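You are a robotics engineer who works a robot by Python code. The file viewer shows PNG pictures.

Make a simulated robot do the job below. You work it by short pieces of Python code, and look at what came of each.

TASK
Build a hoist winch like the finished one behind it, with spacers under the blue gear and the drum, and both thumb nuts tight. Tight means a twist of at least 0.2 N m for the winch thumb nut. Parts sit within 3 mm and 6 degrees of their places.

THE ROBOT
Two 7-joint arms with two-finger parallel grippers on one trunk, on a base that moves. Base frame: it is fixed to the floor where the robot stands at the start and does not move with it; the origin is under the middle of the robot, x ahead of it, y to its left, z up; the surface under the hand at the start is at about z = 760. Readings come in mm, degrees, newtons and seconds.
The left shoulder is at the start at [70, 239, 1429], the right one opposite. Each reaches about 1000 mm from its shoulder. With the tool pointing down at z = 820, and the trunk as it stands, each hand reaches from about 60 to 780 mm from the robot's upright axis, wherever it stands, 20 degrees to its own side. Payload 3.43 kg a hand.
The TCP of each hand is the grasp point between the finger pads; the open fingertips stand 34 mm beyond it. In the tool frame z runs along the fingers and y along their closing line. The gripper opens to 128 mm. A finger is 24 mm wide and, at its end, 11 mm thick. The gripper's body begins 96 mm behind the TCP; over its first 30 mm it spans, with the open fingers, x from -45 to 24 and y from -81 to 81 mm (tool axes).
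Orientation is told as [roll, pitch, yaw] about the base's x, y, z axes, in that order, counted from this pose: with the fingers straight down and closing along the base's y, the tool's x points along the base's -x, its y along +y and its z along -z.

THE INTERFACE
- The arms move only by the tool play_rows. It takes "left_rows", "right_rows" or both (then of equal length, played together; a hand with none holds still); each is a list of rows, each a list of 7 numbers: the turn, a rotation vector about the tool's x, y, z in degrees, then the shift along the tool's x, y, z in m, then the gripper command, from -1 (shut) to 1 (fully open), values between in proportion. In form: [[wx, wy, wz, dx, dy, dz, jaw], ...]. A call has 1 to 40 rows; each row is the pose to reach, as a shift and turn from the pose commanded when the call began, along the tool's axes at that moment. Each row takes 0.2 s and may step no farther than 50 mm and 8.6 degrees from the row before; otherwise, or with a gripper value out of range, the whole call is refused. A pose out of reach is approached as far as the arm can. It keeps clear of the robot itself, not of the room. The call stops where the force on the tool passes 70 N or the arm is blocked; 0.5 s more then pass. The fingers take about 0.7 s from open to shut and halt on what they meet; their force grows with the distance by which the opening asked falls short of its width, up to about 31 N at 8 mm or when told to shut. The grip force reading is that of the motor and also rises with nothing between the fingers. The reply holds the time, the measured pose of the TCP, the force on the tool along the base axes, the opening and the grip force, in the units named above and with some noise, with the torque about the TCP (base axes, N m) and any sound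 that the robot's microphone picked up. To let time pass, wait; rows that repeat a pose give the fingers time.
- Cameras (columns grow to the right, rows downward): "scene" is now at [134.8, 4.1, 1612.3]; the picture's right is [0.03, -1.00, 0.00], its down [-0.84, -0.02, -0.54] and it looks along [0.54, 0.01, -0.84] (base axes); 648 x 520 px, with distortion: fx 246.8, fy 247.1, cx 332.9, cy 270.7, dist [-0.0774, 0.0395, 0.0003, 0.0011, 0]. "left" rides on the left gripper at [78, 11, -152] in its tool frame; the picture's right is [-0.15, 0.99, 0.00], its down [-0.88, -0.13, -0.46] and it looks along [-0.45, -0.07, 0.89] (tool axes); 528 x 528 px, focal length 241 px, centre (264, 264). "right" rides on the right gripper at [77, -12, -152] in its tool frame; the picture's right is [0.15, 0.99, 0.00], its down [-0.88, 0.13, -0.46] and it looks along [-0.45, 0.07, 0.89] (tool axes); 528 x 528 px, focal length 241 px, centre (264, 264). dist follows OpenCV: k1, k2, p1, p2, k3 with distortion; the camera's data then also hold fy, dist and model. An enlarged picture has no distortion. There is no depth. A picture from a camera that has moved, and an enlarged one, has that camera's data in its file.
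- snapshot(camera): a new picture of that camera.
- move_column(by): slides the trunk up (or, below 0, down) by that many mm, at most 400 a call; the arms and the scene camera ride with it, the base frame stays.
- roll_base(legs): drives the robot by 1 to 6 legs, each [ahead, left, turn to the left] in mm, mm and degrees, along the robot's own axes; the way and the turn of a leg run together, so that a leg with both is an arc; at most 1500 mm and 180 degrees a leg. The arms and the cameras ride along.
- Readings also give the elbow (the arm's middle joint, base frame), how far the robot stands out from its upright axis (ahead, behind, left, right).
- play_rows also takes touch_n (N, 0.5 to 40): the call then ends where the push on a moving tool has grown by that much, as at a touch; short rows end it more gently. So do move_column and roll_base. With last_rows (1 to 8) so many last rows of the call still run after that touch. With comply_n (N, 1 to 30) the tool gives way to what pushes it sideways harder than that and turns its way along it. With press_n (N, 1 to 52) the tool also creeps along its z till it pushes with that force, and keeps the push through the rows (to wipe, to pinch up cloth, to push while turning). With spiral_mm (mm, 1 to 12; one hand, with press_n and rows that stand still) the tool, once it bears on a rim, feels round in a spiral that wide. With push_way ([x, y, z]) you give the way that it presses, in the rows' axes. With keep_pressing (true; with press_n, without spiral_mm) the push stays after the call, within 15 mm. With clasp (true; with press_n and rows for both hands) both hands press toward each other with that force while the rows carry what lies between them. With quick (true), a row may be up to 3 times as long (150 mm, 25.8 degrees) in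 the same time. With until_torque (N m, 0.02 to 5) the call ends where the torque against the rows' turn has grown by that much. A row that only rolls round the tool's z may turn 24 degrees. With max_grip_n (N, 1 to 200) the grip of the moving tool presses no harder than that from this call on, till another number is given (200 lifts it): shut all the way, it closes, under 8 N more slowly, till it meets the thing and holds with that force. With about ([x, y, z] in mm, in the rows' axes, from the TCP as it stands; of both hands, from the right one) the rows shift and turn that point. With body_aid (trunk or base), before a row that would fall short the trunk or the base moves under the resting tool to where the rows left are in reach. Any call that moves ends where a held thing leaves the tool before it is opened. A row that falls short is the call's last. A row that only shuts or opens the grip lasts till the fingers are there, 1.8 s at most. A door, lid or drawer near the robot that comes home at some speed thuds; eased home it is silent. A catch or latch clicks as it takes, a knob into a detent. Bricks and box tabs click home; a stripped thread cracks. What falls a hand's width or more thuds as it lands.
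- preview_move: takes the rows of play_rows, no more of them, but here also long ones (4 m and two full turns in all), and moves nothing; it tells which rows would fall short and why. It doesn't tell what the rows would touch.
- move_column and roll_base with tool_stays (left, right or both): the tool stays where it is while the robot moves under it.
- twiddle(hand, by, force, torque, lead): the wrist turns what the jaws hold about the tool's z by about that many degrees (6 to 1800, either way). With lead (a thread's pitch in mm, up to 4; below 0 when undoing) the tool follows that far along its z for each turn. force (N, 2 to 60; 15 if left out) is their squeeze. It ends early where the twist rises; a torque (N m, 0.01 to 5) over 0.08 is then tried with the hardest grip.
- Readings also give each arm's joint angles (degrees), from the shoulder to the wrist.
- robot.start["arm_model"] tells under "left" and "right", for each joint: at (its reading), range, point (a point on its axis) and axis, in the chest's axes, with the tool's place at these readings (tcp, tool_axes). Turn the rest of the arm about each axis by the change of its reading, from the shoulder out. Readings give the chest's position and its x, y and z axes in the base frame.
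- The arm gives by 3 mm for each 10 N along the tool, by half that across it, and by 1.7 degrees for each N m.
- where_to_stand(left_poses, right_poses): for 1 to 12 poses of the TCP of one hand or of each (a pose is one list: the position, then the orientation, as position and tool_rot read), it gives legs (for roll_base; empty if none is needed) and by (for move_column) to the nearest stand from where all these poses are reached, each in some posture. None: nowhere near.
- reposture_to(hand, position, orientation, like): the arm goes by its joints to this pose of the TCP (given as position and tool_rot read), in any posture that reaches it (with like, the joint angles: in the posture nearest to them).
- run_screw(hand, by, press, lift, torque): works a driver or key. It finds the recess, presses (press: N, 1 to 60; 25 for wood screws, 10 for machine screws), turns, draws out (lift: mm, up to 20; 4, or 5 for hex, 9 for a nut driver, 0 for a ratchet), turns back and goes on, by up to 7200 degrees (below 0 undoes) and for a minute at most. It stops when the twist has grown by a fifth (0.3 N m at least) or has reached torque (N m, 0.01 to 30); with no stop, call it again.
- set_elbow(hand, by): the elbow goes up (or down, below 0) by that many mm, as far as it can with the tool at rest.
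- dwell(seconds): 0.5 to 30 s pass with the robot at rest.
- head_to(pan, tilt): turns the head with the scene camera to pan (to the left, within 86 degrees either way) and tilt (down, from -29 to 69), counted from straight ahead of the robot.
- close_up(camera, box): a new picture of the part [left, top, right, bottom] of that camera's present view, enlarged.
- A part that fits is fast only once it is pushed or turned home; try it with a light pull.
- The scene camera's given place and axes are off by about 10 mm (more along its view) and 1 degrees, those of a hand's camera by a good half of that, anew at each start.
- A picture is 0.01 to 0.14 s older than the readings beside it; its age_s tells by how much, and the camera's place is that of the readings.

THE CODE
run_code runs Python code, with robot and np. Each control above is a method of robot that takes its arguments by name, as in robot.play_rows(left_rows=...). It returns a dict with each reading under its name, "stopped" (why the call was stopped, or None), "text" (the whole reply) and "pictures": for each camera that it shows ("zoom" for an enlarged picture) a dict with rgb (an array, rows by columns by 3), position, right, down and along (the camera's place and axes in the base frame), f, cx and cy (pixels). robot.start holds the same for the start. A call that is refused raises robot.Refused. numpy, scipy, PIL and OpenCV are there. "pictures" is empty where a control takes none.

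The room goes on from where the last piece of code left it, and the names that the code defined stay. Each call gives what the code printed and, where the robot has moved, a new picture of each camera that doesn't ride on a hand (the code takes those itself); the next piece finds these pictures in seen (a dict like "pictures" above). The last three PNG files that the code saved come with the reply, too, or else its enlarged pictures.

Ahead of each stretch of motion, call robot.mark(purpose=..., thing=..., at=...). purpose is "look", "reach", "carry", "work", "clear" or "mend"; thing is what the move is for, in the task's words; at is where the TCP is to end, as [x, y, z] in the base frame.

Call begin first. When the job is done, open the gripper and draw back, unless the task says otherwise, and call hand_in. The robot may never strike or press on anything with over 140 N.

Request:
begin()

```text
The code runs in /workdir/runs/start0.
time: 0.0
left_position: [552.2, 285.8, 1046.3]
left_tool_rot: [0.0, 0.2, 0.0]
left_ft_force: [0.6, 0.1, 1.6]
left_ft_torque: [0.02, -0.02, -0.03]
left_grip_width: 128.2
left_gripper_force: 0.0
left_joint angles: [57.6, 49.5, -68.2, 109.7, 69.4, -93.2, 55.7]
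left_elbow: [329.3, 545.5, 1276.1]
right_position: [659.4, -295.6, 1084.1]
right_tool_rot: [-0.1, 0.0, -0.1]
right_ft_force: [-0.1, 0.4, -0.5]
right_ft_torque: [0.01, 0.01, -0.02]
right_grip_width: 127.9
right_gripper_force: 0.1
right_joint angles: [51.9, -21.1, 41.1, 88.8, -49.4, -115.6, -42.2]
right_elbow: [404.7, -105.1, 1195.4]
trunk travel left (down, up): [-909.0, 31.0]
robot x, y, heading: [2.2, 1.8, -0.1]
stands out: [718.0, 299.0, 629.0, 377.0]
chest position: [6.0, 1.9, 1427.9]
chest axes: [[1.0, 0.0, -0.0042], [0.0, 1.0, -0.0012], [0.0042, 0.0012, 1.0]]
head pan, tilt: [1.6, 57.2]
at 0 s; pictures: scene
```

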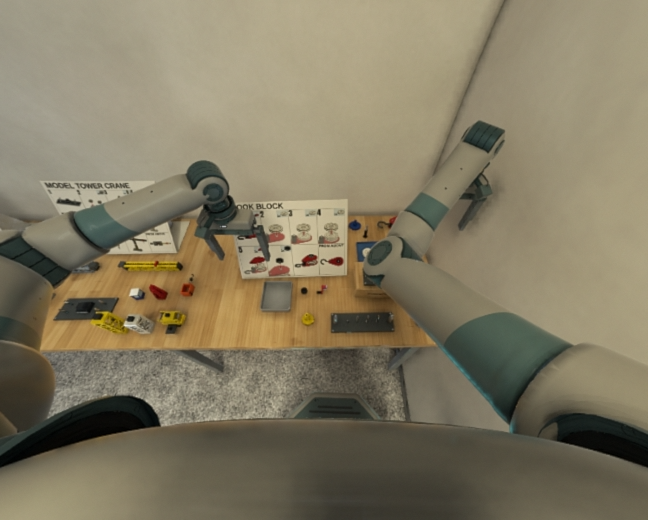

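```python
from PIL import Image
import numpy as np, cv2
def save(p,name):
    Image.fromarray(np.asarray(p['rgb']).astype(np.uint8)).save(name)
print(robot.start.keys())
print(robot.start['arm_model'])
r=robot.close_up(camera='scene',box=[230,180,430,350]); print(r['text']); save(r['pictures']['zoom'],'z1.png')
r=robot.snapshot(camera='left'); save(r['pictures']['left'],'l.png'); print(r['text'])
r=robot.snapshot(camera='right'); save(r['pictures']['right'],'r.png'); print(r['text'])
```

```text
dict_keys(['stopped', 'text', 'time', 'left_position', 'left_tool_rot', 'left_ft_force', 'left_ft_torque', 'left_grip_width', 'left_gripper_force', 'left_joint angles', 'left_elbow', 'right_position', 'right_tool_rot', 'right_ft_force', 'right_ft_torque', 'right_grip_width', 'right_gripper_force', 'right_joint angles', 'right_elbow', 'trunk travel left (down, up)', 'robot x, y, heading', 'stands out', 'chest position', 'chest axes', 'head pan, tilt', 'pictures', 'arm_model'])
{'left': {'at': [57.63, 49.47, -68.2, 109.74, 69.39, -93.18, 55.71], 'range': [[-66.0, 170.0], [-23.0, 147.0], [-147.0, 147.0], [2.0, 144.0], [-164.0, 164.0], [-115.0, 115.0], [-172.0, 172.0]], 'point': [[63.9, 161.5, 0.8], [63.9, 237.7, 0.9], [134.7, 335.4, -43.4], [325.7, 543.8, -148.7], [411.9, 471.7, -153.7], [540.7, 282.9, -140.3], [541.1, 283.0, -195.3]], 'axis': [[0.0, -1.0, -0.0012], [0.5318, -0.001, 0.8469], [-0.5504, -0.7605, 0.3447], [-0.2547, -0.2402, -0.9367], [-0.5625, 0.8247, -0.0585], [-0.8259, -0.5638, -0.0066], [-0.0072, -0.0013, 1.0]], 'slides': [False, False, False, False, False, False, False], 'tcp': [542.4, 283.2, -376.3], 'tool_axes': [[-1.0, -0.0005, -0.0072], [-0.0005, 1.0, 0.0013], [0.0072, 0.0013, -1.0]]}, 'right': {'at': [51.93, -21.07, 41.14, 88.77, -49.35, -115.59, -42.16], 'range':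 [[-66.0, 170.0], [-23.0, 147.0], [-147.0, 147.0], [2.0, 144.0], [-164.0, 164.0], [-115.0, 115.0], [-172.0, 172.0]], 'point': [[63.9, -165.0, 0.4], [63.9, -241.2, 0.3], [158.7, -194.9, -73.1], [400.9, -106.9, -230.0], [496.0, -160.1, -201.9], [648.1, -298.9, -101.9], [648.5, -298.9, -156.9]], 'axis': [[0.0, -1.0, -0.0012], [-0.6132, 0.001, -0.7899], [0.7371, 0.3602, -0.5718], [-0.1896, -0.7019, -0.6866], [0.6643, -0.6067, 0.4367], [-0.6721, -0.7404, -0.0062], [0.0081, 0.001, -1.0]], 'slides': [False, False, False, False, False, False, False], 'tcp': [650.0, -298.7, -337.9], 'tool_axes': [[-1.0, 0.0012, -0.0081], [0.0012, 1.0, 0.0011], [0.0081, 0.001, -1.0]]}}
3.00 times; it has an f, cx and cy of its own
taken
taken
at 0 s; pictures: z1.png, l.png, r.png
```

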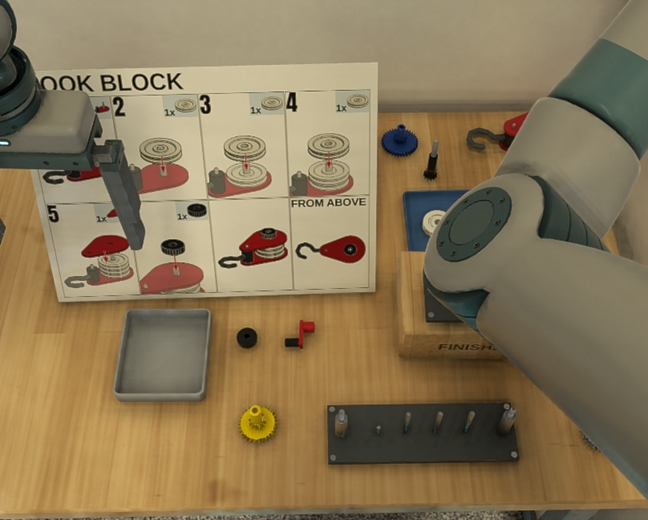

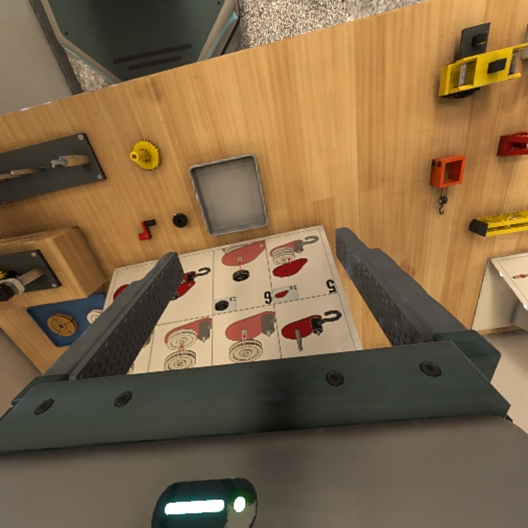

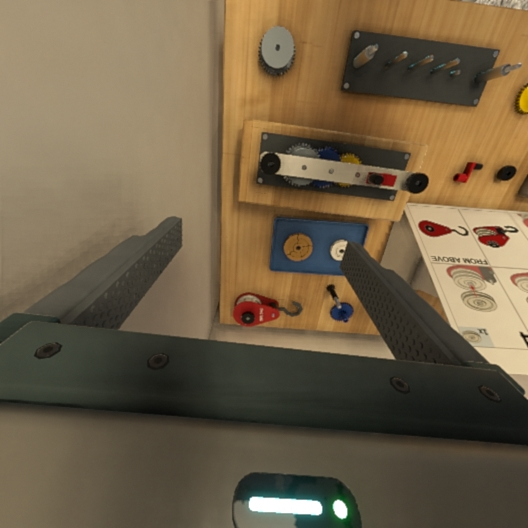

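```python
P={}
def zoom(cam,box,name):
    r=robot.close_up(camera=cam,box=box); p=r['pictures']['zoom']; save(p,name+'.png'); P[name]=p; 
    print(name,p['rgb'].shape,p['f'],p['cx'],p['cy'],np.round(p['position'],1)); return p
zoom('right',[230,90,440,250],'a1')
zoom('right',[330,0,528,140],'a2')
zoom('right',[220,200,380,345],'a3')
```

```text
a1 (528, 528, 3) 606.5 85.5 500.3 [ 581.3 -308.5 1236.5]
a2 (528, 528, 3) 643.2 -176.0 704.0 [ 581.3 -308.5 1236.5]
a3 (528, 528, 3) 796.0 145.2 235.9 [ 581.3 -308.5 1236.5]
at 0 s; pictures: a1.png, a2.png, a3.png
```

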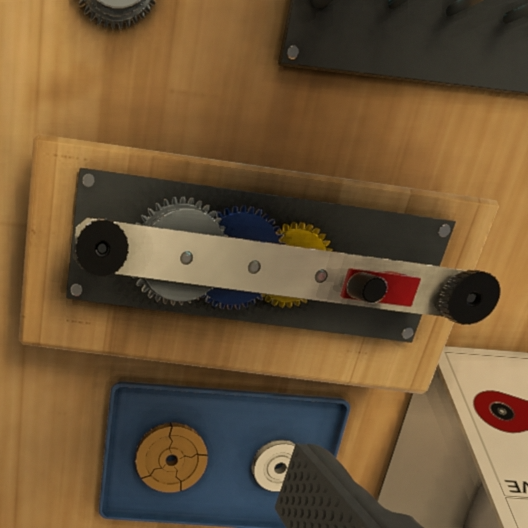

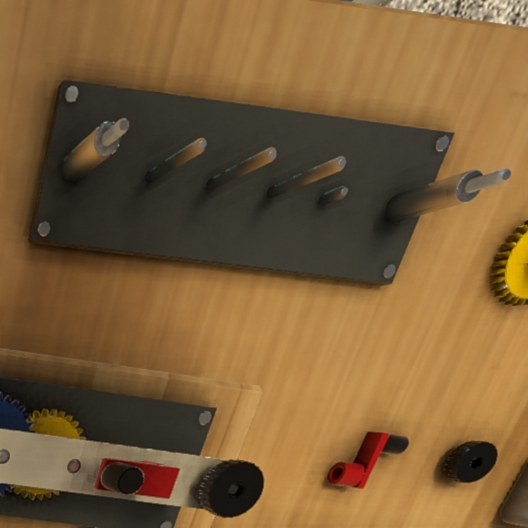

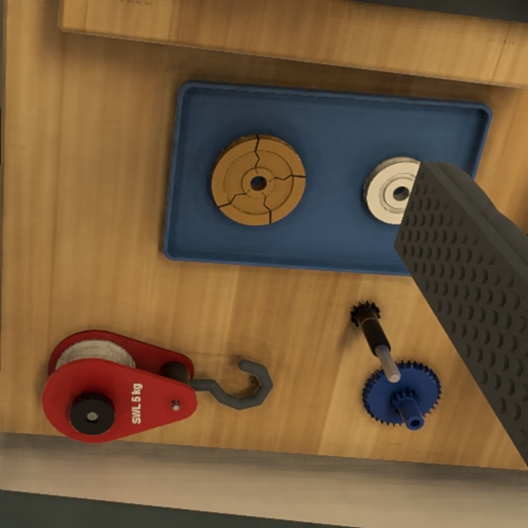

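```python
zoom('scene',[30,170,240,360],'b1')
zoom('left',[0,110,280,340],'b2')
zoom('right',[230,0,340,110],'b3')
```

```text
b1 (520, 648, 3) 649.3 857.1 275.6 [ 134.8    4.1 1612.3]
b2 (528, 528, 3) 454.8 497.8 337.5 [ 473.6  298.5 1199.2]
b3 (528, 528, 3) 1157.8 163.2 1267.2 [ 581.3 -308.5 1236.5]
at 0 s; pictures: b1.png, b2.png, b3.png
```

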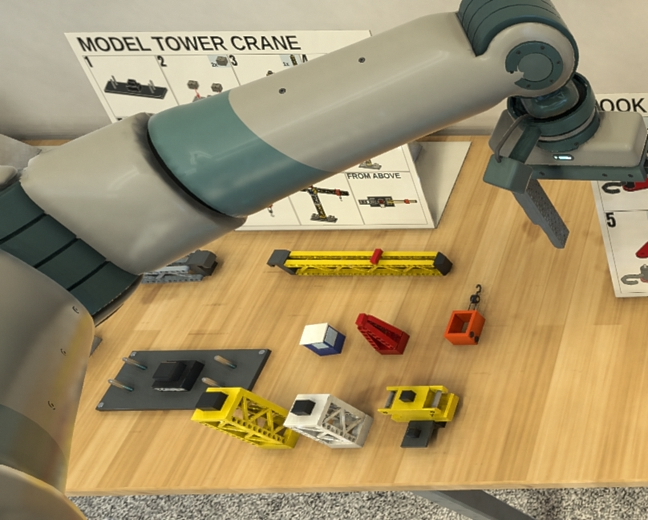

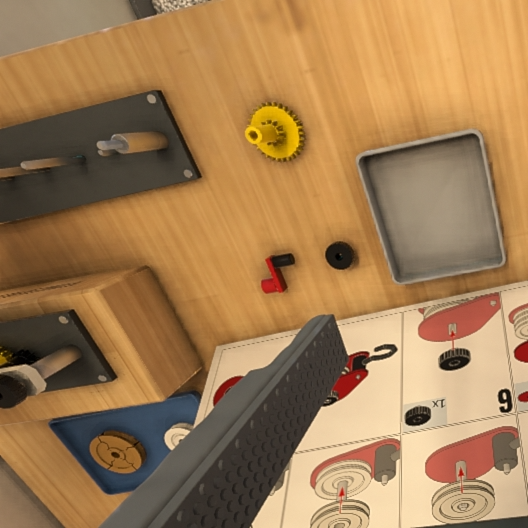

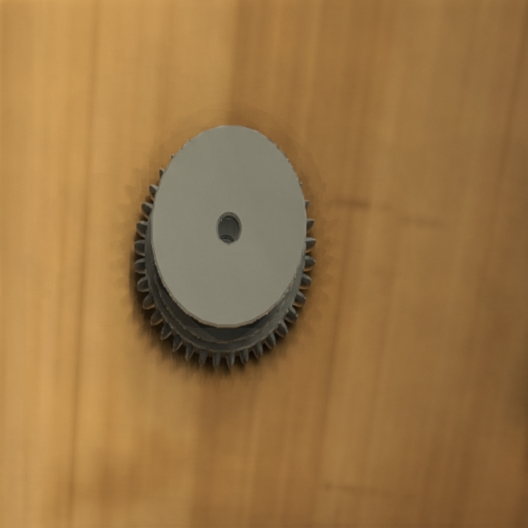

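```python
zoom('right',[340,170,528,380],'c1')
zoom('left',[330,0,528,340],'c2')
zoom('scene',[0,180,130,360],'c3')
```

```text
c1 (528, 528, 3) 606.5 -135.8 236.3 [ 581.3 -308.5 1236.5]
c2 (528, 528, 3) 374.6 118.0 410.0 [ 473.6  298.5 1199.2]
c3 (520, 648, 3) 685.5 976.0 262.1 [ 134.8    4.1 1612.3]
at 0 s; pictures: c1.png, c2.png, c3.png
```

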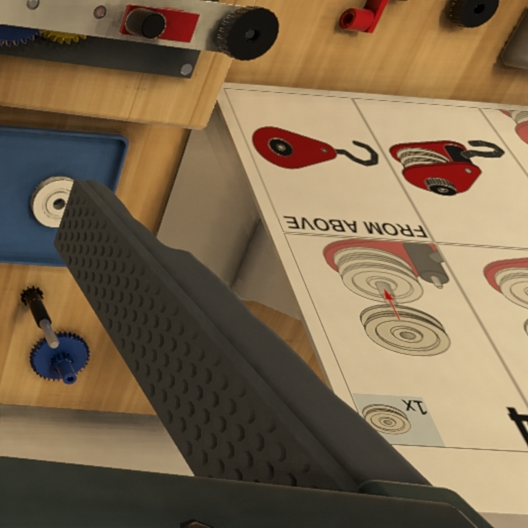

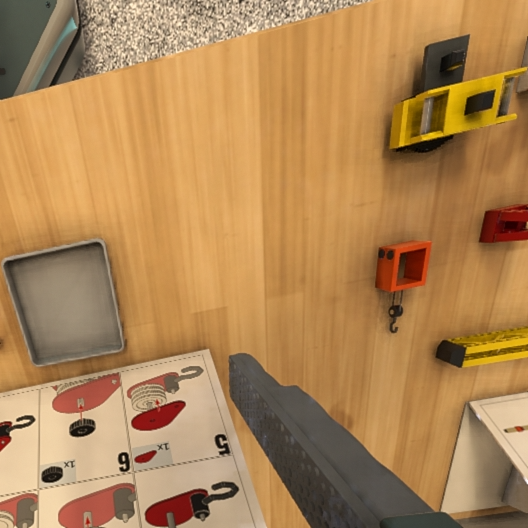

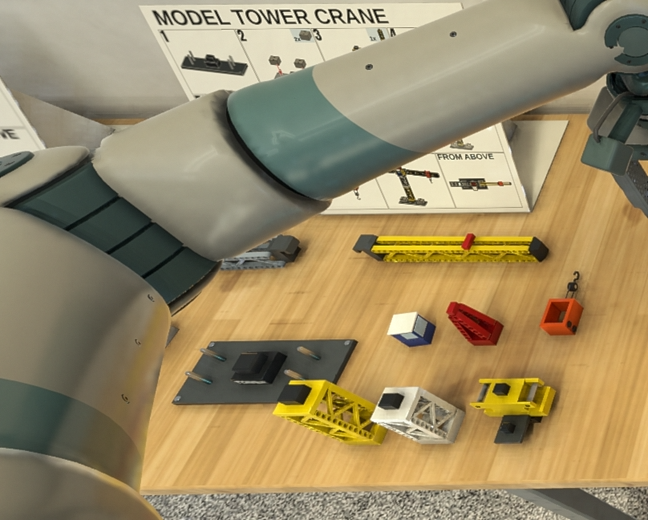

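```python
from scipy.spatial.transform import Rotation as Rot
def ray(p,u,v):
    f=p['f']; fy=p.get('fy',f) or f
    if p.get('dist') is not None and np.any(p.get('dist')):
        K=np.array([[f,0,p['cx']],[0,fy,p['cy']],[0,0,1.]])
        x,y=cv2.undistortPoints(np.array([[[u,v]]],float),K,np.array(p['dist'],float)).ravel()
    else: x,y=(u-p['cx'])/f,(v-p['cy'])/fy
    d=x*np.array(p['right'])+y*np.array(p['down'])+np.array(p['along'])
    return np.array(p['position'],float),d/np.linalg.norm(d)
def onz(p,u,v,z):
    o,d=ray(p,u,v); return o+d*(z-o[2])/d[2]
def proj(p,X):
    X=np.array(X,float)-np.array(p['position'])
    c=np.array([X@np.array(p['right']),X@np.array(p['down']),X@np.array(p['along'])])
    x,y=c[0]/c[2],c[1]/c[2]
    f=p['f']; fy=p.get('fy',f) or f
    if p.get('dist') is not None and np.any(p.get('dist')):
        k1,k2,p1,p2,k3=p['dist']; r2=x*x+y*y; k=1+k1*r2+k2*r2*r2+k3*r2**3
        x,y=x*k+2*p1*x*y+p2*(r2+2*x*x), y*k+p1*(r2+2*y*y)+2*p2*x*y
    return np.array([f*x+p['cx'],fy*y+p['cy']])
def tri(obs):
    A=np.zeros((3,3));b=np.zeros(3);rs=[]
    for p,u,v in obs:
        o,d=ray(p,u,v);M=np.eye(3)-np.outer(d,d);A+=M;b+=M@o;rs.append((o,M))
    X=np.linalg.solve(A,b)
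    return X,[float(np.linalg.norm(M@(X-o))) for o,M in rs]
s0=robot.start['pictures']['scene']; P['s0']=s0
print({k:v for k,v in s0.items() if k!='rgb'})
for n,(u,v) in dict(base=(363,322),yellow=(308,320),blue=(355,226),edgeL=(45,350),edgeR=(430,346),back=(370,215),tray=(277,296)).items():
    print(n,onz(s0,u,v,760).round())
print('drum',onz(P['b3'],225,260,765).round())
robot.mark(purpose='look',thing='missing winch parts',at=[552,286,1046])
r=robot.head_to(pan=60,tilt=40); print(r['text'])
```

```text
{'position': array([ 134.8,    4.1, 1612.3]), 'right': array([ 0.0276, -0.9996,  0.0011]), 'down': array([-0.8421, -0.0238, -0.5388]), 'along': array([ 0.5386,  0.0139, -0.8424]), 'f': 246.8, 'cx': 332.9, 'cy': 270.7, 'fy': 247.1, 'dist': array([-0.0774,  0.0395,  0.0003,  0.0011,  0.    ]), 'model': 'radial', 'age_s': 0.024}
base [462. -97. 760.]
yellow [464. 103. 760.]
blue [929. -78. 760.]
edgeL [ 325. 1011.  760.]
edgeR [ 379. -328.  760.]
back [1003. -152.  760.]
tray [558. 231. 760.]
drum [ 463. -307.  765.]
time: 1.7
left_position: [552.4, 285.8, 1046.1]
left_tool_rot: [0.0, 0.2, 0.0]
left_ft_force: [-0.4, 0.5, -0.5]
left_ft_torque: [0.0, -0.03, 0.01]
left_grip_width: 128.2
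left_gripper_force: 0.0
left_joint angles: [57.6, 49.4, -68.2, 109.6, 69.5, -93.1, 55.6]
left_elbow: [329.3, 545.5, 1276.1]
right_position: [659.8, -295.6, 1084.3]
right_tool_rot: [-0.1, 0.1, -0.1]
right_ft_force: [0.3, -0.1, -0.1]
right_ft_torque: [0.04, -0.03, 0.0]
right_grip_width: 127.9
right_gripper_force: 0.0
right_joint angles: [52.0, -21.0, 41.1, 88.6, -49.4, -115.6, -42.1]
right_elbow: [406.3, -104.5, 1198.4]
trunk travel left (down, up): [-909.0, 31.0]
robot x, y, heading: [2.2, 1.8, -0.1]
stands out: [718.0, 299.0, 628.0, 377.0]
chest position: [6.0, 2.0, 1427.9]
chest axes: [[1.0, 0.0, -0.0043], [0.0, 1.0, -0.0012], [0.0043, 0.0012, 1.0]]
head pan, tilt: [60.0, 40.1]
at 2 s; pictures: scene
```

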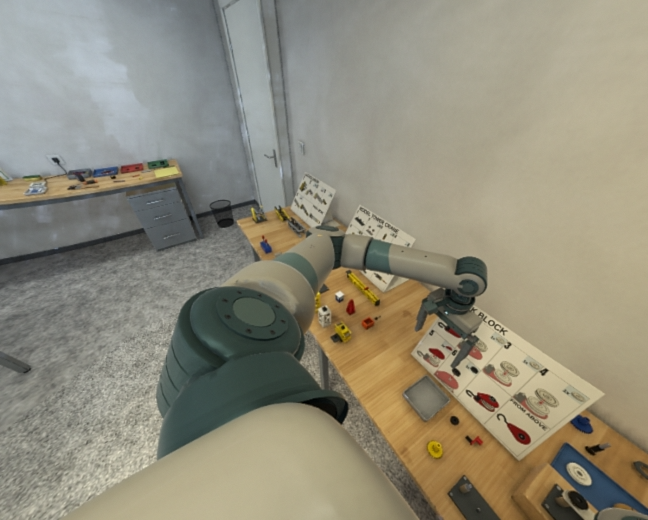

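```python
P['s1']=seen['scene']
zoom('scene',[0,140,110,220],'d1')
zoom('scene',[85,140,195,220],'d2')
zoom('scene',[230,165,360,270],'d3')
```

```text
d1 (520, 648, 3) 1513.9 2066.5 833.3 [ 105.2   85.6 1638.5]
d2 (520, 648, 3) 1369.1 1433.0 781.1 [ 105.2   85.6 1638.5]
d3 (520, 648, 3) 1192.1 512.8 523.0 [ 105.2   85.6 1638.5]
at 2 s; pictures: d1.png, d2.png, d3.png
```

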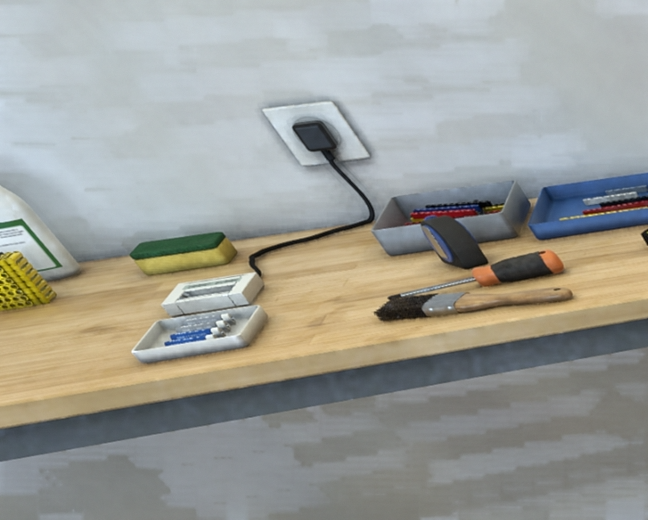

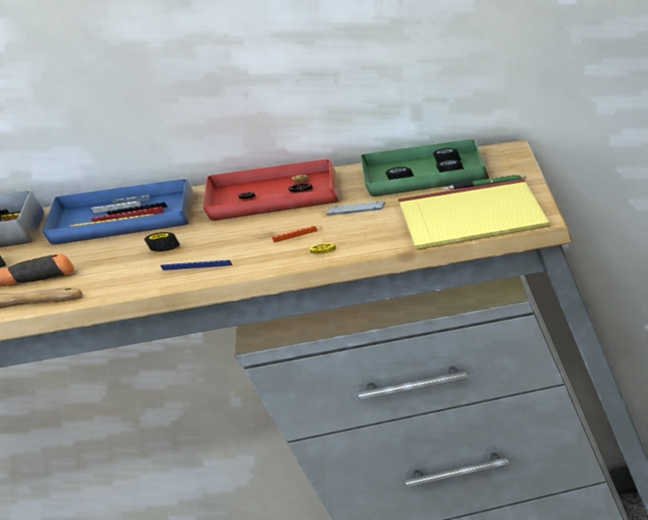

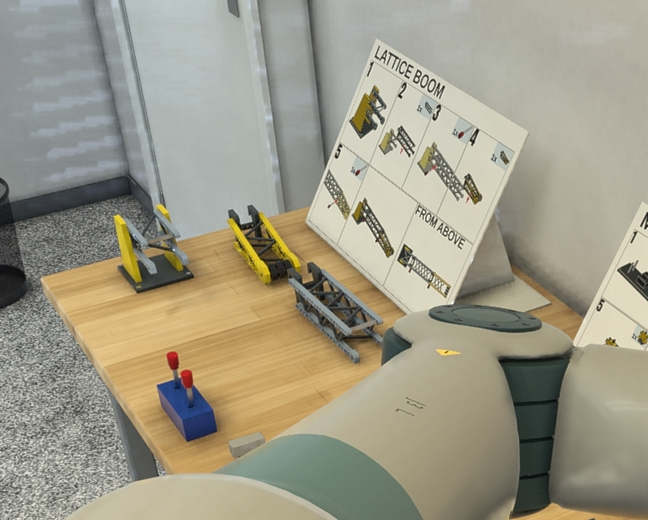

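```python
zoom('scene',[300,220,480,370],'e1')
zoom('scene',[400,370,648,520],'e2')
zoom('scene',[520,380,648,500],'e3')
```

```text
e1 (520, 648, 3) 832.6 124.9 175.1 [ 105.2   85.6 1638.5]
e2 (520, 648, 3) 642.6 -177.4 -206.0 [ 105.2   85.6 1638.5]
e3 (520, 648, 3) 1025.4 -730.9 -455.5 [ 105.2   85.6 1638.5]
at 2 s; pictures: e1.png, e2.png, e3.png
```

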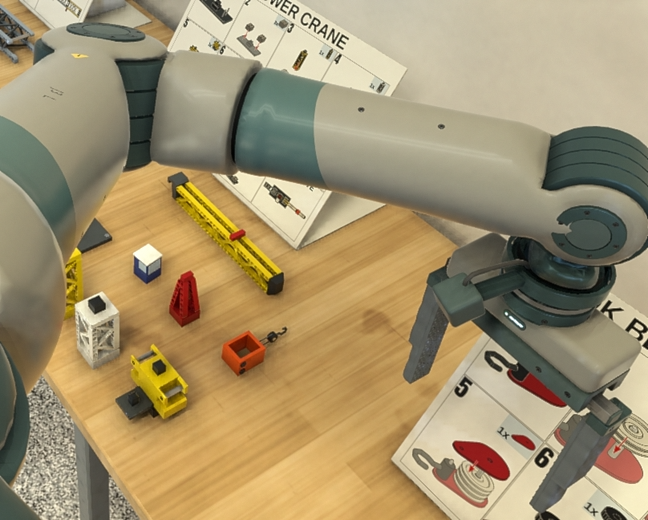

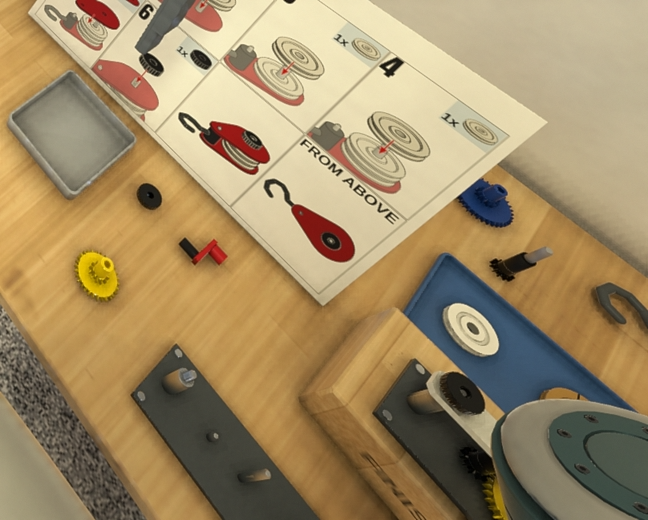

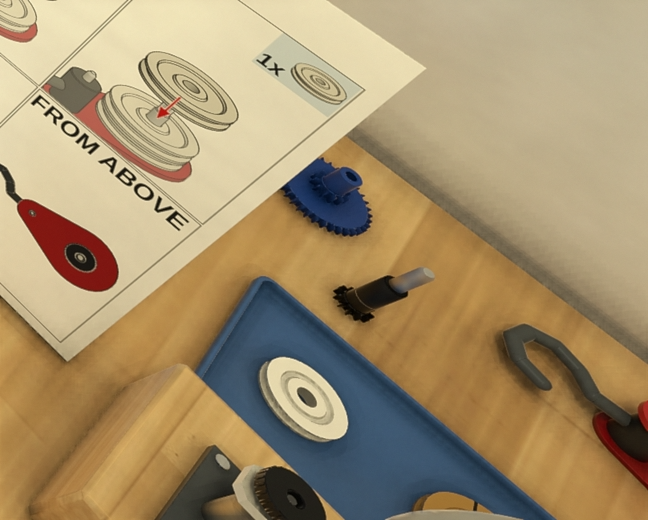

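```python
zoom('right',[335,20,425,110],'f1')
zoom('right',[425,20,525,120],'f2')
zoom('left',[0,225,90,315],'f3')
R0=robot.snapshot(camera='right')['pictures']['right']; L0=robot.snapshot(camera='left')['pictures']['left']
P['R0']=R0;P['L0']=L0
s1=P['s1']
print('poster top right',tri([(s0,347,199.5),(s1,604,394)]))
print('poster bot right',tri([(s0,347,274.5),(s1,519,460),(R0,406,202)]))
print('poster bot left',tri([(s0,242,278),(s1,411,353.5),(L0,322,225)]))
for uv in [(222,328),(222,200),(225,5),(380,338),(480,5)]: print(uv,onz(R0,*uv,760).round())
```

```text
f1 (528, 528, 3) 1415.1 -416.5 1431.5 [ 581.8 -308.3 1236.8]
f2 (528, 528, 3) 1273.6 -850.1 1288.3 [ 581.8 -308.3 1236.8]
f3 (528, 528, 3) 1415.1 1548.8 228.8 [ 474.   298.6 1199.1]
poster top right (array([840.95979384, -28.83801012, 994.31308447]), [0.2988560917005043, 0.2988560917002389])
poster bot right (array([644.94027976, -34.17152425, 787.69453414]), [4.031463669844019, 4.660322138345504, 1.8047946439745863])
poster bot left (array([624.64874328, 381.25437533, 775.68795853]), [1.5737476317953156, 1.1054345685943094, 1.25290361267726])
(222, 328) [1021. -354.  760.]
(222, 200) [ 696. -375.  760.]
(225, 5) [ 418. -390.  760.]
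(380, 338) [994.  60. 760.]
(480, 5) [366. -28. 760.]
at 2 s; pictures: f1.png, f2.png, f3.png
```

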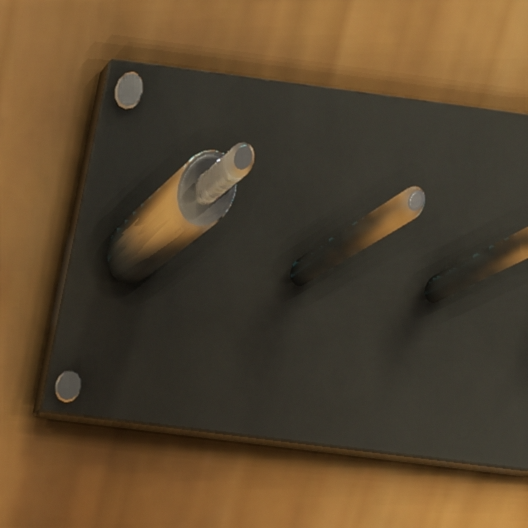

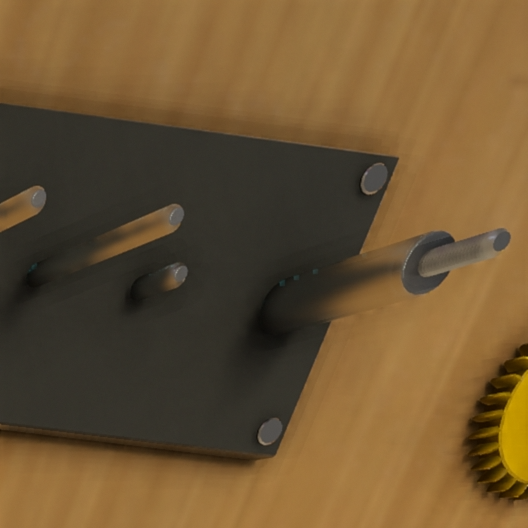

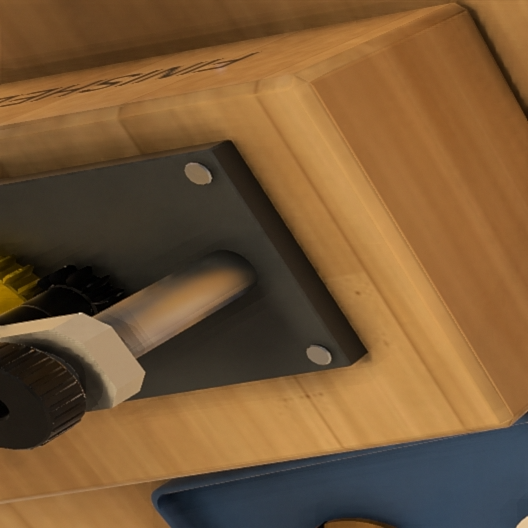

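```python
zoom('right',[150,250,290,390],'g1')
im=cv2.resize(np.asarray(s0['rgb'])[330:440,150:470].astype(np.uint8),None,fx=3,fy=3,interpolation=cv2.INTER_CUBIC); Image.fromarray(im).save('g2.png')
for uv in [(403,375),(409,418),(310,398),(355,398),(290,418),(385,418)]: print(uv,onz(s0,*uv,0).round(),onz(s0,*uv,250).round())
for uv in [(504,0),(447,140)]:
    o,d=ray(s0,*uv); print(uv,o+d*(1030-o[0])/d[0])
# base corner screws
e2=P['e2'];b2=P['b2'];f1=P['f1'];f2=P['f2']
print('screw near left',tri([(e2,139,396),(b2,151.5,98.5),(f2,374,179)]))
print('screw far left',tri([(e2,177,353),(b2,187.5,174),(f2,270,431)]))
print('left stud top',tri([(e2,192,374),(b2,100,145),(f2,501,240)]))
```

```text
g1 (528, 528, 3) 909.7 429.9 52.8 [ 581.8 -308.3 1236.8]
(403, 375) [ 413. -424.    0.] [ 370. -357.  250.]
(409, 418) [ 178. -432.    0.] [ 172. -364.  250.]
(310, 398) [269. 142.   0.] [249. 121. 250.]
(355, 398) [ 277. -124.    0.] [ 255. -104.  250.]
(290, 418) [161. 249.   0.] [157. 211. 250.]
(385, 418) [ 176. -294.    0.] [ 170. -248.  250.]
(504, 0) [1030.         -391.81780124 1467.24418167]
(447, 140) [1030.         -393.16070773 1126.58967072]
screw near left (array([422.40574118,  15.8232978 , 775.55100047]), [1.6284103033942796, 3.7353683768965324, 4.364566108670338])
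screw far left (array([482.2423005 ,  18.73957628, 776.25424826]), [1.3512732978241295, 4.060525721391906, 4.781691101334151])
left stud top (array([452.43115014,   7.22127008, 841.40684327]), [1.3962440721267206, 3.7118822636649105, 4.780342102530238])
at 2 s; pictures: g1.png, g2.png
```

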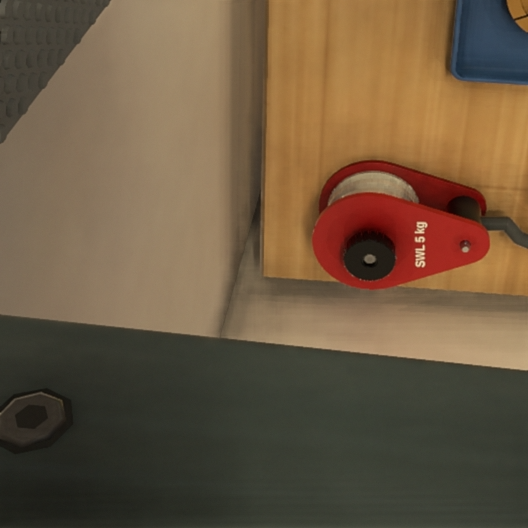

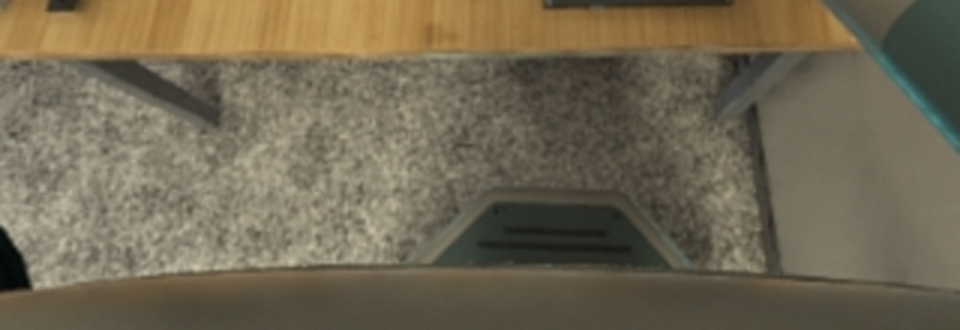

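```python
AM=robot.start['arm_model']
R00=np.diag([-1.,1,-1])
def rpy2R(rpy): return Rot.from_euler('xyz',rpy,degrees=True).as_matrix()@R00
def R2rpy(R): return Rot.from_matrix(R@R00.T).as_euler('xyz',degrees=True)
def fk(hand,q):
    m=AM[hand]; R=np.eye(3); t=np.zeros(3); pts=[]; axs=[]
    for i in range(7):
        a=np.array(m['axis'][i]);a=a/np.linalg.norm(a); p=np.array(m['point'][i])
        pts.append(R@p+t); axs.append(R@a)
        Ri=Rot.from_rotvec(a*np.radians(q[i]-m['at'][i])).as_matrix()
        t=R@(p-Ri@p)+t; R=R@Ri
    return R@np.array(m['tcp'])+t, R@np.array(m['tool_axes']).T, np.array(pts), np.array(axs)
from scipy.optimize import least_squares
def ik(hand,pos,R,stand,q0,w=0.02):
    bx,by,hd,cz=stand; Rb=Rot.from_euler('z',hd,degrees=True).as_matrix(); c=np.array([bx,by,cz])+Rb@np.array([4.,0,0])
    pl=Rb.T@(np.array(pos)-c); Rl=Rb.T@R
    rg=np.array(AM[hand]['range'])
    def f(q):
        p,Rr,_,_=fk(hand,q)
        return np.r_[p-pl,300*Rot.from_matrix(Rr@Rl.T).as_rotvec(),w*(q-q0)]
    s=least_squares(f,np.clip(q0,rg[:,0]+3.1,rg[:,1]-3.1),bounds=(rg[:,0]+3,rg[:,1]-3))
    p,Rr,pts,_=fk(hand,s.x)
    return s.x,np.linalg.norm(s.fun[:6]),Rb@pts[3]+c
print(robot.preview_move(right_rows=[[0,0,0,-0.1,0.1,0.0,1]])['text'])
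print(robot.where_to_stand(right_poses=[[929,-78,800,0,0,0],[463,-307,800,0,0,0],[462,-97,900,0,0,0],[464,103,800,0,0,0]])['text'])
qL=np.array(AM['left']['at']); qR=np.array([30,40,-50,100,60,-80,40.])
for hand in ['left','right']:
    p,R,pts,ax=fk(hand,np.array([0,0,0,2,0,0,0.])); print(hand,p.round(),'\n',R.round(2),'\n',pts.round(),'\n',ax.round(2))
```

```text
every row is in reach
legs: [[375.0, 0.0, 0.0], [0.0, 0.0, 15.0]]
by: 0.0
left [   88.   239. -1001.] 
 [[-1.   -0.    0.04]
 [-0.    1.    0.  ]
 [-0.04  0.   -1.  ]] 
 [[  64.  162.    1.]
 [  64.  238.    1.]
 [  64.  238. -128.]
 [  98.  238. -427.]
 [  70.  238. -536.]
 [  79.  239. -765.]
 [  81.  239. -820.]] 
 [[ 0.   -1.   -0.  ]
 [ 1.    0.    0.  ]
 [-0.   -0.    1.  ]
 [ 0.   -1.   -0.  ]
 [-0.04 -0.    1.  ]
 [ 0.   -1.   -0.  ]
 [-0.04 -0.    1.  ]]
right [   88.  -240. -1001.] 
 [[-1.   -0.    0.04]
 [-0.    1.    0.  ]
 [-0.04  0.   -1.  ]] 
 [[  64. -165.    0.]
 [  64. -241.    0.]
 [  65. -241. -128.]
 [  98. -241. -428.]
 [  70. -241. -537.]
 [  79. -240. -766.]
 [  81. -240. -821.]] 
 [[ 0.   -1.   -0.  ]
 [-1.    0.   -0.  ]
 [ 0.    0.   -1.  ]
 [-0.   -1.   -0.  ]
 [ 0.04  0.   -1.  ]
 [ 0.   -1.   -0.  ]
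 [ 0.04  0.   -1.  ]]
at 2 s; pictures: scene
```

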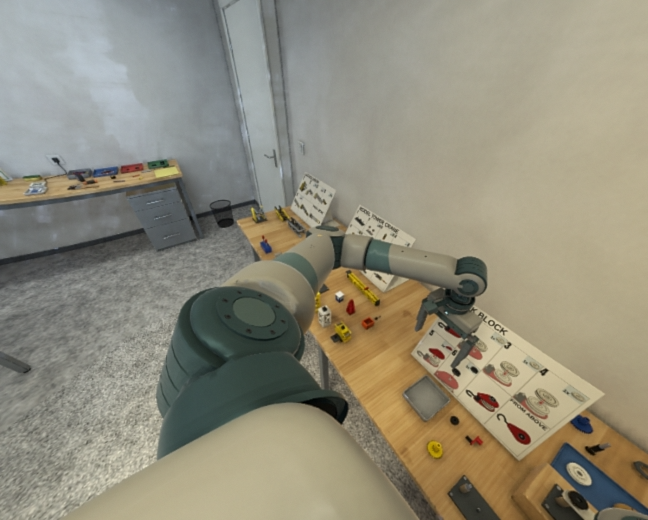

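```python
pts_={'pinion':(880,-120,830),'blue':(929,-78,810),'drum':(463,-307,815),'wR':(445,-190,900),'wL':(452,7,900),'wHi':(452,-90,980),'yellow':(464,103,810),'behind':(930,200,800)}
for stand in [(150,200,0,1330),(170,250,15,1360),(120,250,20,1330),(200,200,15,1400)]:
    print(stand)
    for n,p in pts_.items():
        s=''
        for yaw in (0,-90,90):
            q,e,el=ik('right',p,rpy2R([0,0,yaw]),stand,np.array([35,20,-20,90,30,-70,0.]),w=np.array([.02,.05,.03,.02,.02,.02,.0001]))
            if yaw==0: s+=f'{n:7s} e={e:5.1f} q={q.round()} el={el.round()}'
            else: s+=f' | {yaw}: q7={q[6]:.0f}'
        print(s)
```

```text
(150, 200, 0, 1330)
pinion  e=  0.0 q=[ 47.  17. -25.  52.  29. -94.   8.] el=[ 543. -152. 1073.] | -90: q7=98 | 90: q7=-82
blue    e=  0.1 q=[ 61.   6. -26.  17.  26. -77.   1.] el=[ 608.  -72. 1152.] | -90: q7=91 | 90: q7=-89
drum    e=  0.0 q=[ -18.   30.   23.  118.   36. -107.   -3.] el=[ 136. -269.  975.] | -90: q7=87 | 90: q7=-93
wR      e=  0.0 q=[ -17.   45.    4.  140.   48. -112.   33.] el=[ 163. -344. 1030.] | -90: q7=123 | 90: q7=-57
wL      e= 17.3 q=[  25.   41.  -58.  141.   48. -112.   78.] el=[ 378. -298. 1026.] | -90: q7=168 | 90: q7=-12
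wHi     e= 51.2 q=[  22.   54.  -35.  141.   69. -112.   66.] el=[ 344. -377. 1094.] | -90: q7=156 | 90: q7=-24
yellow  e=  0.0 q=[  15.   25.  -59.  128.   27. -112.   69.] el=[ 337. -194.  947.] | -90: q7=159 | 90: q7=-21
behind  e= 32.0 q=[ 63. -15. -30.  10.  21. -70.  21.] el=[ 596.   87. 1171.] | -90: q7=111 | 90: q7=-69
(170, 250, 15, 1360)
pinion  e=  0.0 q=[ 26.  33.  -4.  69.  31. -97.   6.] el=[ 543. -140. 1053.] | -90: q7=96 | 90: q7=-84
blue    e=  0.0 q=[ 36.  29. -12.  53.  30. -89.   6.] el=[ 593.  -98. 1077.] | -90: q7=96 | 90: q7=-84
drum    e=  0.0 q=[-17.  97. -64. 112.  33. -17.  77.] el=[ 429. -374. 1381.] | -90: q7=81 | 90: q7=-13
wR      e=  0.0 q=[ -5. 102. -69. 137.  26. -38.  88.] el=[ 425. -371. 1421.] | -90: q7=99 | 90: q7=-2
wL      e= 49.3 q=[ 41.  70. -98. 141.  41. -72.  94.] el=[ 509. -315. 1226.] | -90: q7=136 | 90: q7=4
wHi     e= 69.0 q=[ 52.  98. -99. 141.  63. -57.  63.] el=[ 383. -386. 1375.] | -90: q7=125 | 90: q7=-27
yellow  e=  0.0 q=[ -18.   26.  -26.  135.   15. -107.   53.] el=[ 258. -156.  977.] | -90: q7=143 | 90: q7=-37
behind  e=  0.0 q=[ 46.  11. -30.  47.  28. -86.  28.] el=[ 628.   57. 1086.] | -90: q7=118 | 90: q7=-62
(120, 250, 20, 1330)
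pinion  e=  0.0 q=[ 30.  37.   0.  63.  31. -98.   4.] el=[ 542. -125. 1049.] | -90: q7=94 | 90: q7=-86
blue    e=  0.0 q=[ 41.  33.  -9.  45.  30. -89.   3.] el=[ 593.  -79. 1081.] | -90: q7=93 | 90: q7=-87
drum    e=  0.0 q=[-12. 102. -71. 111.  38. -12.  77.] el=[ 433. -345. 1386.] | -90: q7=82 | 90: q7=-13
wR      e=  0.0 q=[  3. 108. -74. 136.  35. -32.  85.] el=[ 412. -344. 1435.] | -90: q7=101 | 90: q7=-5
wL      e= 48.9 q=[ 39.  78. -86. 141.  51. -70.  89.] el=[ 480. -315. 1238.] | -90: q7=143 | 90: q7=-37
wHi     e= 57.5 q=[ 49. 105. -89. 141.  72. -58.  60.] el=[ 357. -371. 1380.] | -90: q7=131 | 90: q7=-30
yellow  e=  0.0 q=[ -15.   28.  -18.  137.   22. -112.   55.] el=[ 266. -154.  950.] | -90: q7=145 | 90: q7=-35
behind  e=  0.0 q=[ 50.  14. -25.  40.  28. -86.  24.] el=[ 619.   76. 1087.] | -90: q7=114 | 90: q7=-66
(200, 200, 15, 1400)
pinion  e=  0.0 q=[ 22.  30.  -7.  74.  31. -94.  13.] el=[ 547. -178. 1068.] | -90: q7=103 | 90: q7=-77
blue    e=  0.0 q=[ 31.  27. -14.  59.  30. -88.  12.] el=[ 598. -134. 1088.] | -90: q7=102 | 90: q7=-78
drum    e=  0.0 q=[-32.  90. -49. 115.  21. -26.  86.] el=[ 443. -428. 1366.] | -90: q7=89 | 90: q7=-4
wR      e=  0.1 q=[-25.  91. -51. 139.  18. -50.  94.] el=[ 451. -427. 1378.] | -90: q7=107 | 90: q7=4
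wL      e= 33.5 q=[ -22.   33.  -23.  141.   21. -107.   56.] el=[ 279. -257. 1049.] | -90: q7=146 | 90: q7=-34
wHi     e= 82.2 q=[  65.   84. -124.  141.   46.  -56.   83.] el=[ 492. -410. 1354.] | -90: q7=124 | 90: q7=-7
yellow  e=  0.0 q=[ -16.   23.  -36.  129.    8. -102.   58.] el=[ 283. -180. 1006.] | -90: q7=148 | 90: q7=-32
behind  e=  0.0 q=[ 44.   6. -33.  43.  26. -82.  32.] el=[ 643.   39. 1113.] | -90: q7=122 | 90: q7=-58
at 2 s; pictures: none, as the robot has not moved
```

```python
S={}
def upd(r,show=True):
    S.update({k:v for k,v in r.items() if k not in('pictures','text')})
    if show:
        print('t',r.get('time'),'stopped:',r.get('stopped'))
        for h in('left','right'):
            if h in show if isinstance(show,str) else True:
                print(h,np.round(r[h+'_position'],1),np.round(r[h+'_tool_rot'],1),'F',np.round(r[h+'_ft_force'],1),'T',np.round(r[h+'_ft_torque'],2),'w',r[h+'_grip_width'],'gf',r[h+'_gripper_force'],'q',np.round(r[h+'_joint angles']),'el',np.round(r[h+'_elbow']))
        known=('time:','left_','right_','trunk travel','stands out','chest axes','head pan')
        print(' | '.join(l for l in r['text'].split('\n') if not l.startswith(known)))
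    return r
robot.mark(purpose='reach',thing='crank pinion',at=[880,-120,1084])
upd(robot.roll_base(legs=[[190,190,0]]))
upd(robot.head_to(pan=-12,tilt=55))
def snap(cam,name):
    p=robot.snapshot(camera=cam)['pictures'][cam]; P[name]=p; save(p,name+'.png'); return p
snap('left','L1');snap('right','R1')
```

```text
t 4.4 stopped: None
left [ 746.6  466.7 1046.9] [-0.1  0.2 -0.3] F [-0.1  0.3 -0.9] T [0.   0.01 0.01] w 128.2 gf 0.1 q [ 58.  50. -68. 110.  70. -93.  56.] el [ 528.  727. 1279.]
right [ 851.  -116.8 1085.1] [-0.1  0.1 -0.4] F [-1.  -0.3  0. ] T [ 0.   -0.01 -0.01] w 127.9 gf 0.0 q [  52.  -21.   41.   89.  -49. -116.  -42.] el [ 598.   75. 1196.]
robot x, y, heading: [192.5, 188.7, -0.5] | chest position: [200.1, 186.8, 1427.6]
t 6.2 stopped: None
left [ 746.5  467.6 1046.3] [-0.1  0.2 -0.3] F [-0.4  0.  -0.5] T [ 0.01 -0.02  0.01] w 128.2 gf 0.1 q [ 58.  50. -68. 110.  70. -93.  56.] el [ 528.  727. 1279.]
right [ 851.9 -115.4 1085.7] [-0.1  0.2 -0.4] F [-0.2  0.4 -0.2] T [ 0.    0.01 -0.01] w 127.9 gf 0.1 q [  52.  -21.   41.   89.  -49. -116.  -42.] el [ 598.   75. 1196.]
robot x, y, heading: [192.5, 188.6, -0.5] | chest position: [200.6, 187.2, 1427.6]
at 6 s; pictures: scene, L1.png, R1.png
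```

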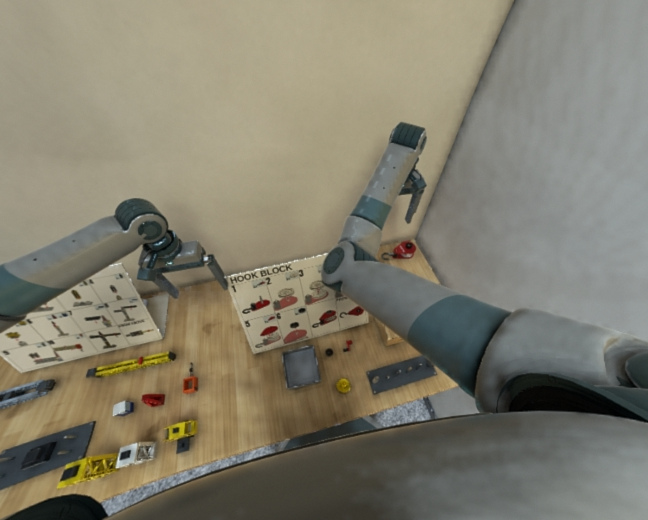

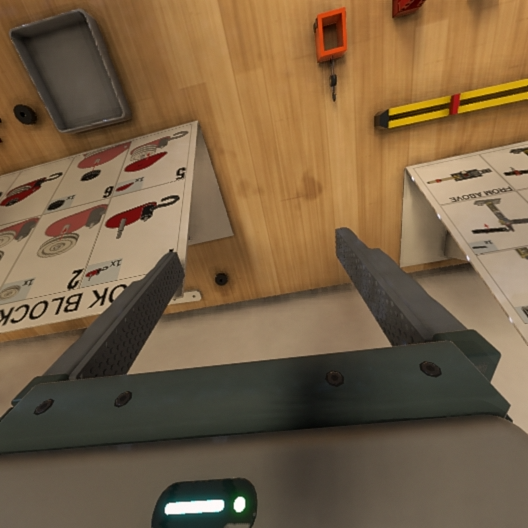

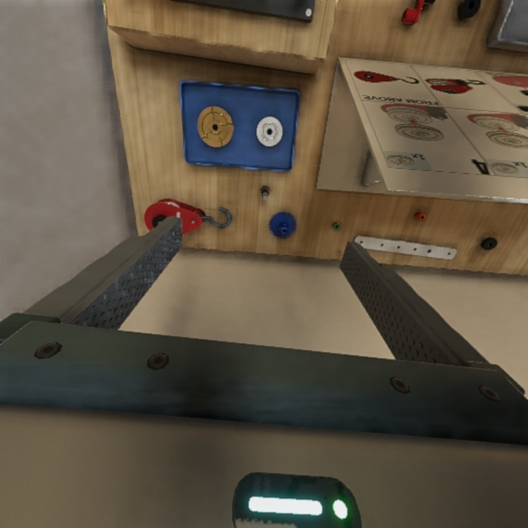

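```python
P['s2']=seen['scene']
zoom('right',[245,170,350,260],'h1')
zoom('right',[345,190,470,280],'h2')
zoom('right',[410,180,510,270],'h3')
for n,uv in dict(green=(336,226),orange=(420,215),nut=(489,243),bl=(355,241),br=(456,254),blue=(283,225),pin=(265,189),wall1=(300,258),wall2=(500,276),stand=(318,189),stand2=(520,203)).items(): print(n,onz(P['R1'],*uv,772).round())
print(onz(P['L1'],221,279,775))
```

```text
h1 (528, 528, 3) 1212.9 95.5 510.4 [ 773.8 -126.  1238.1]
h2 (528, 528, 3) 1018.9 -342.1 386.5 [ 773.8 -126.  1238.1]
h3 (528, 528, 3) 1273.6 -770.9 469.9 [ 773.8 -126.  1238.1]
green [905.  37. 772.]
orange [860. 194. 772.]
nut [896. 360. 772.]
bl [930.  85. 772.]
br [929. 305. 772.]
blue [917. -69. 772.]
pin [ 853. -114.  772.]
wall1 [984. -20. 772.]
wall2 [966. 428. 772.]
stand [839. -16. 772.]
stand2 [811. 373. 772.]
[904.28883384 353.63790348 775.        ]
at 6 s; pictures: h1.png, h2.png, h3.png
```

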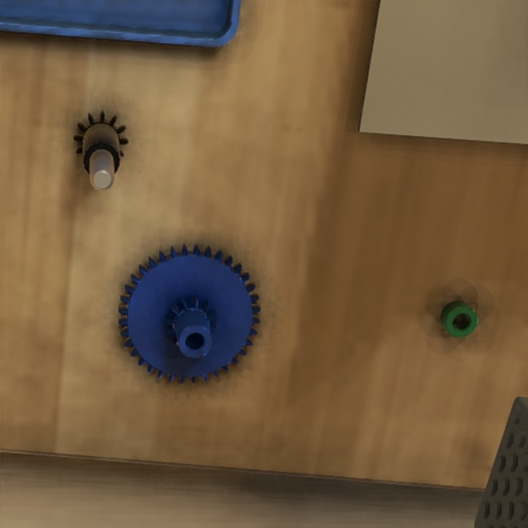

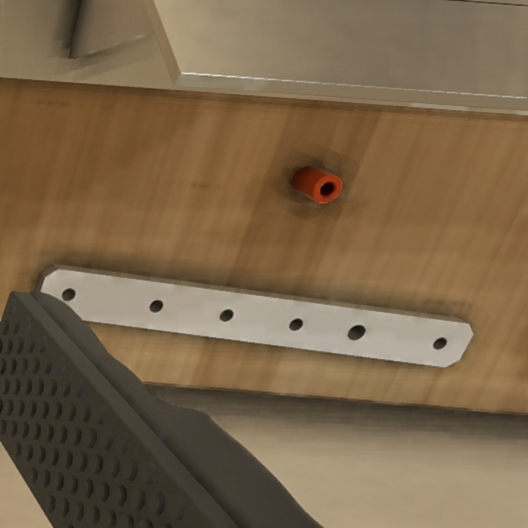

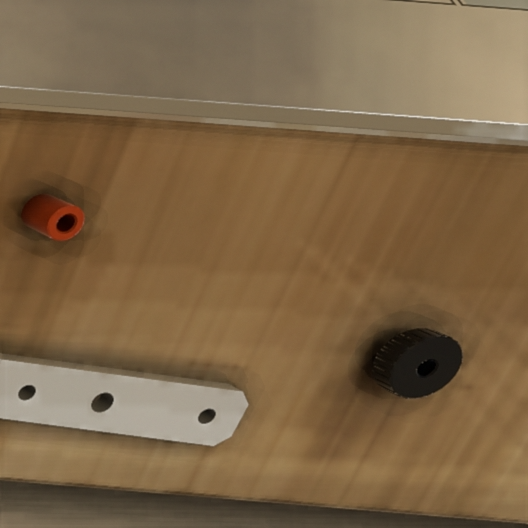

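```python
zoom('scene',[105,190,245,305],'i1')
zoom('scene',[350,110,490,230],'i2')
zoom('right',[305,45,445,205],'i3')
```

```text
i1 (520, 648, 3) 1072.4 1033.5 365.0 [ 329.9  168.9 1615.3]
i2 (520, 648, 3) 1018.4 -47.4 687.5 [ 329.9  168.9 1615.3]
i3 (528, 528, 3) 796.0 -102.3 722.7 [ 773.8 -126.  1238.1]
at 6 s; pictures: i1.png, i2.png, i3.png
```

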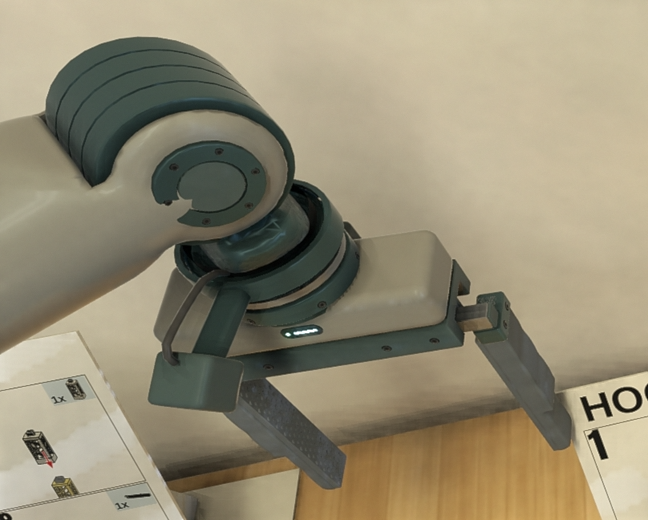

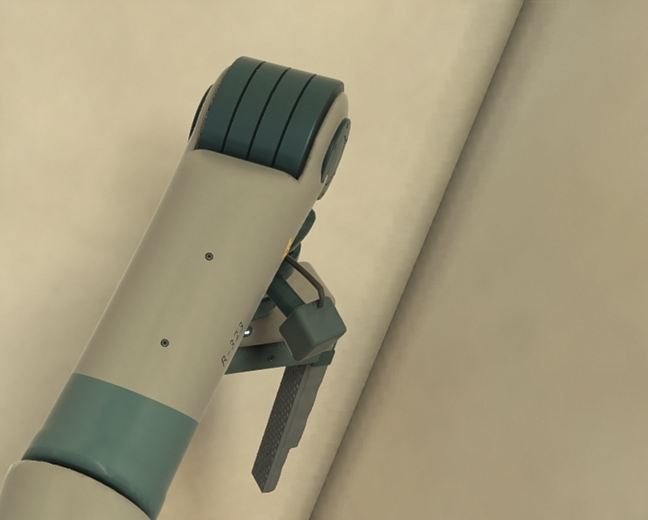

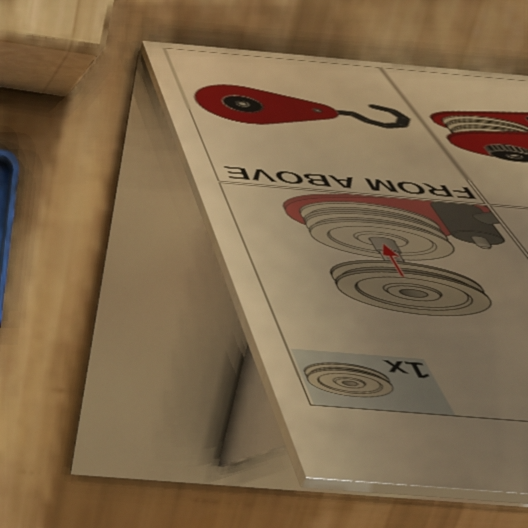

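```python
zoom('left',[110,110,310,330],'j1')
zoom('left',[150,230,260,330],'j2')
zoom('scene',[215,240,415,400],'j3')
```

```text
j1 (528, 528, 3) 578.9 393.6 369.6 [ 670.7  479.  1197.2]
j2 (528, 528, 3) 1157.8 547.2 187.2 [ 670.7  479.  1197.2]
j3 (520, 648, 3) 777.4 383.5 99.2 [ 329.9  168.9 1615.3]
at 6 s; pictures: j1.png, j2.png, j3.png
```

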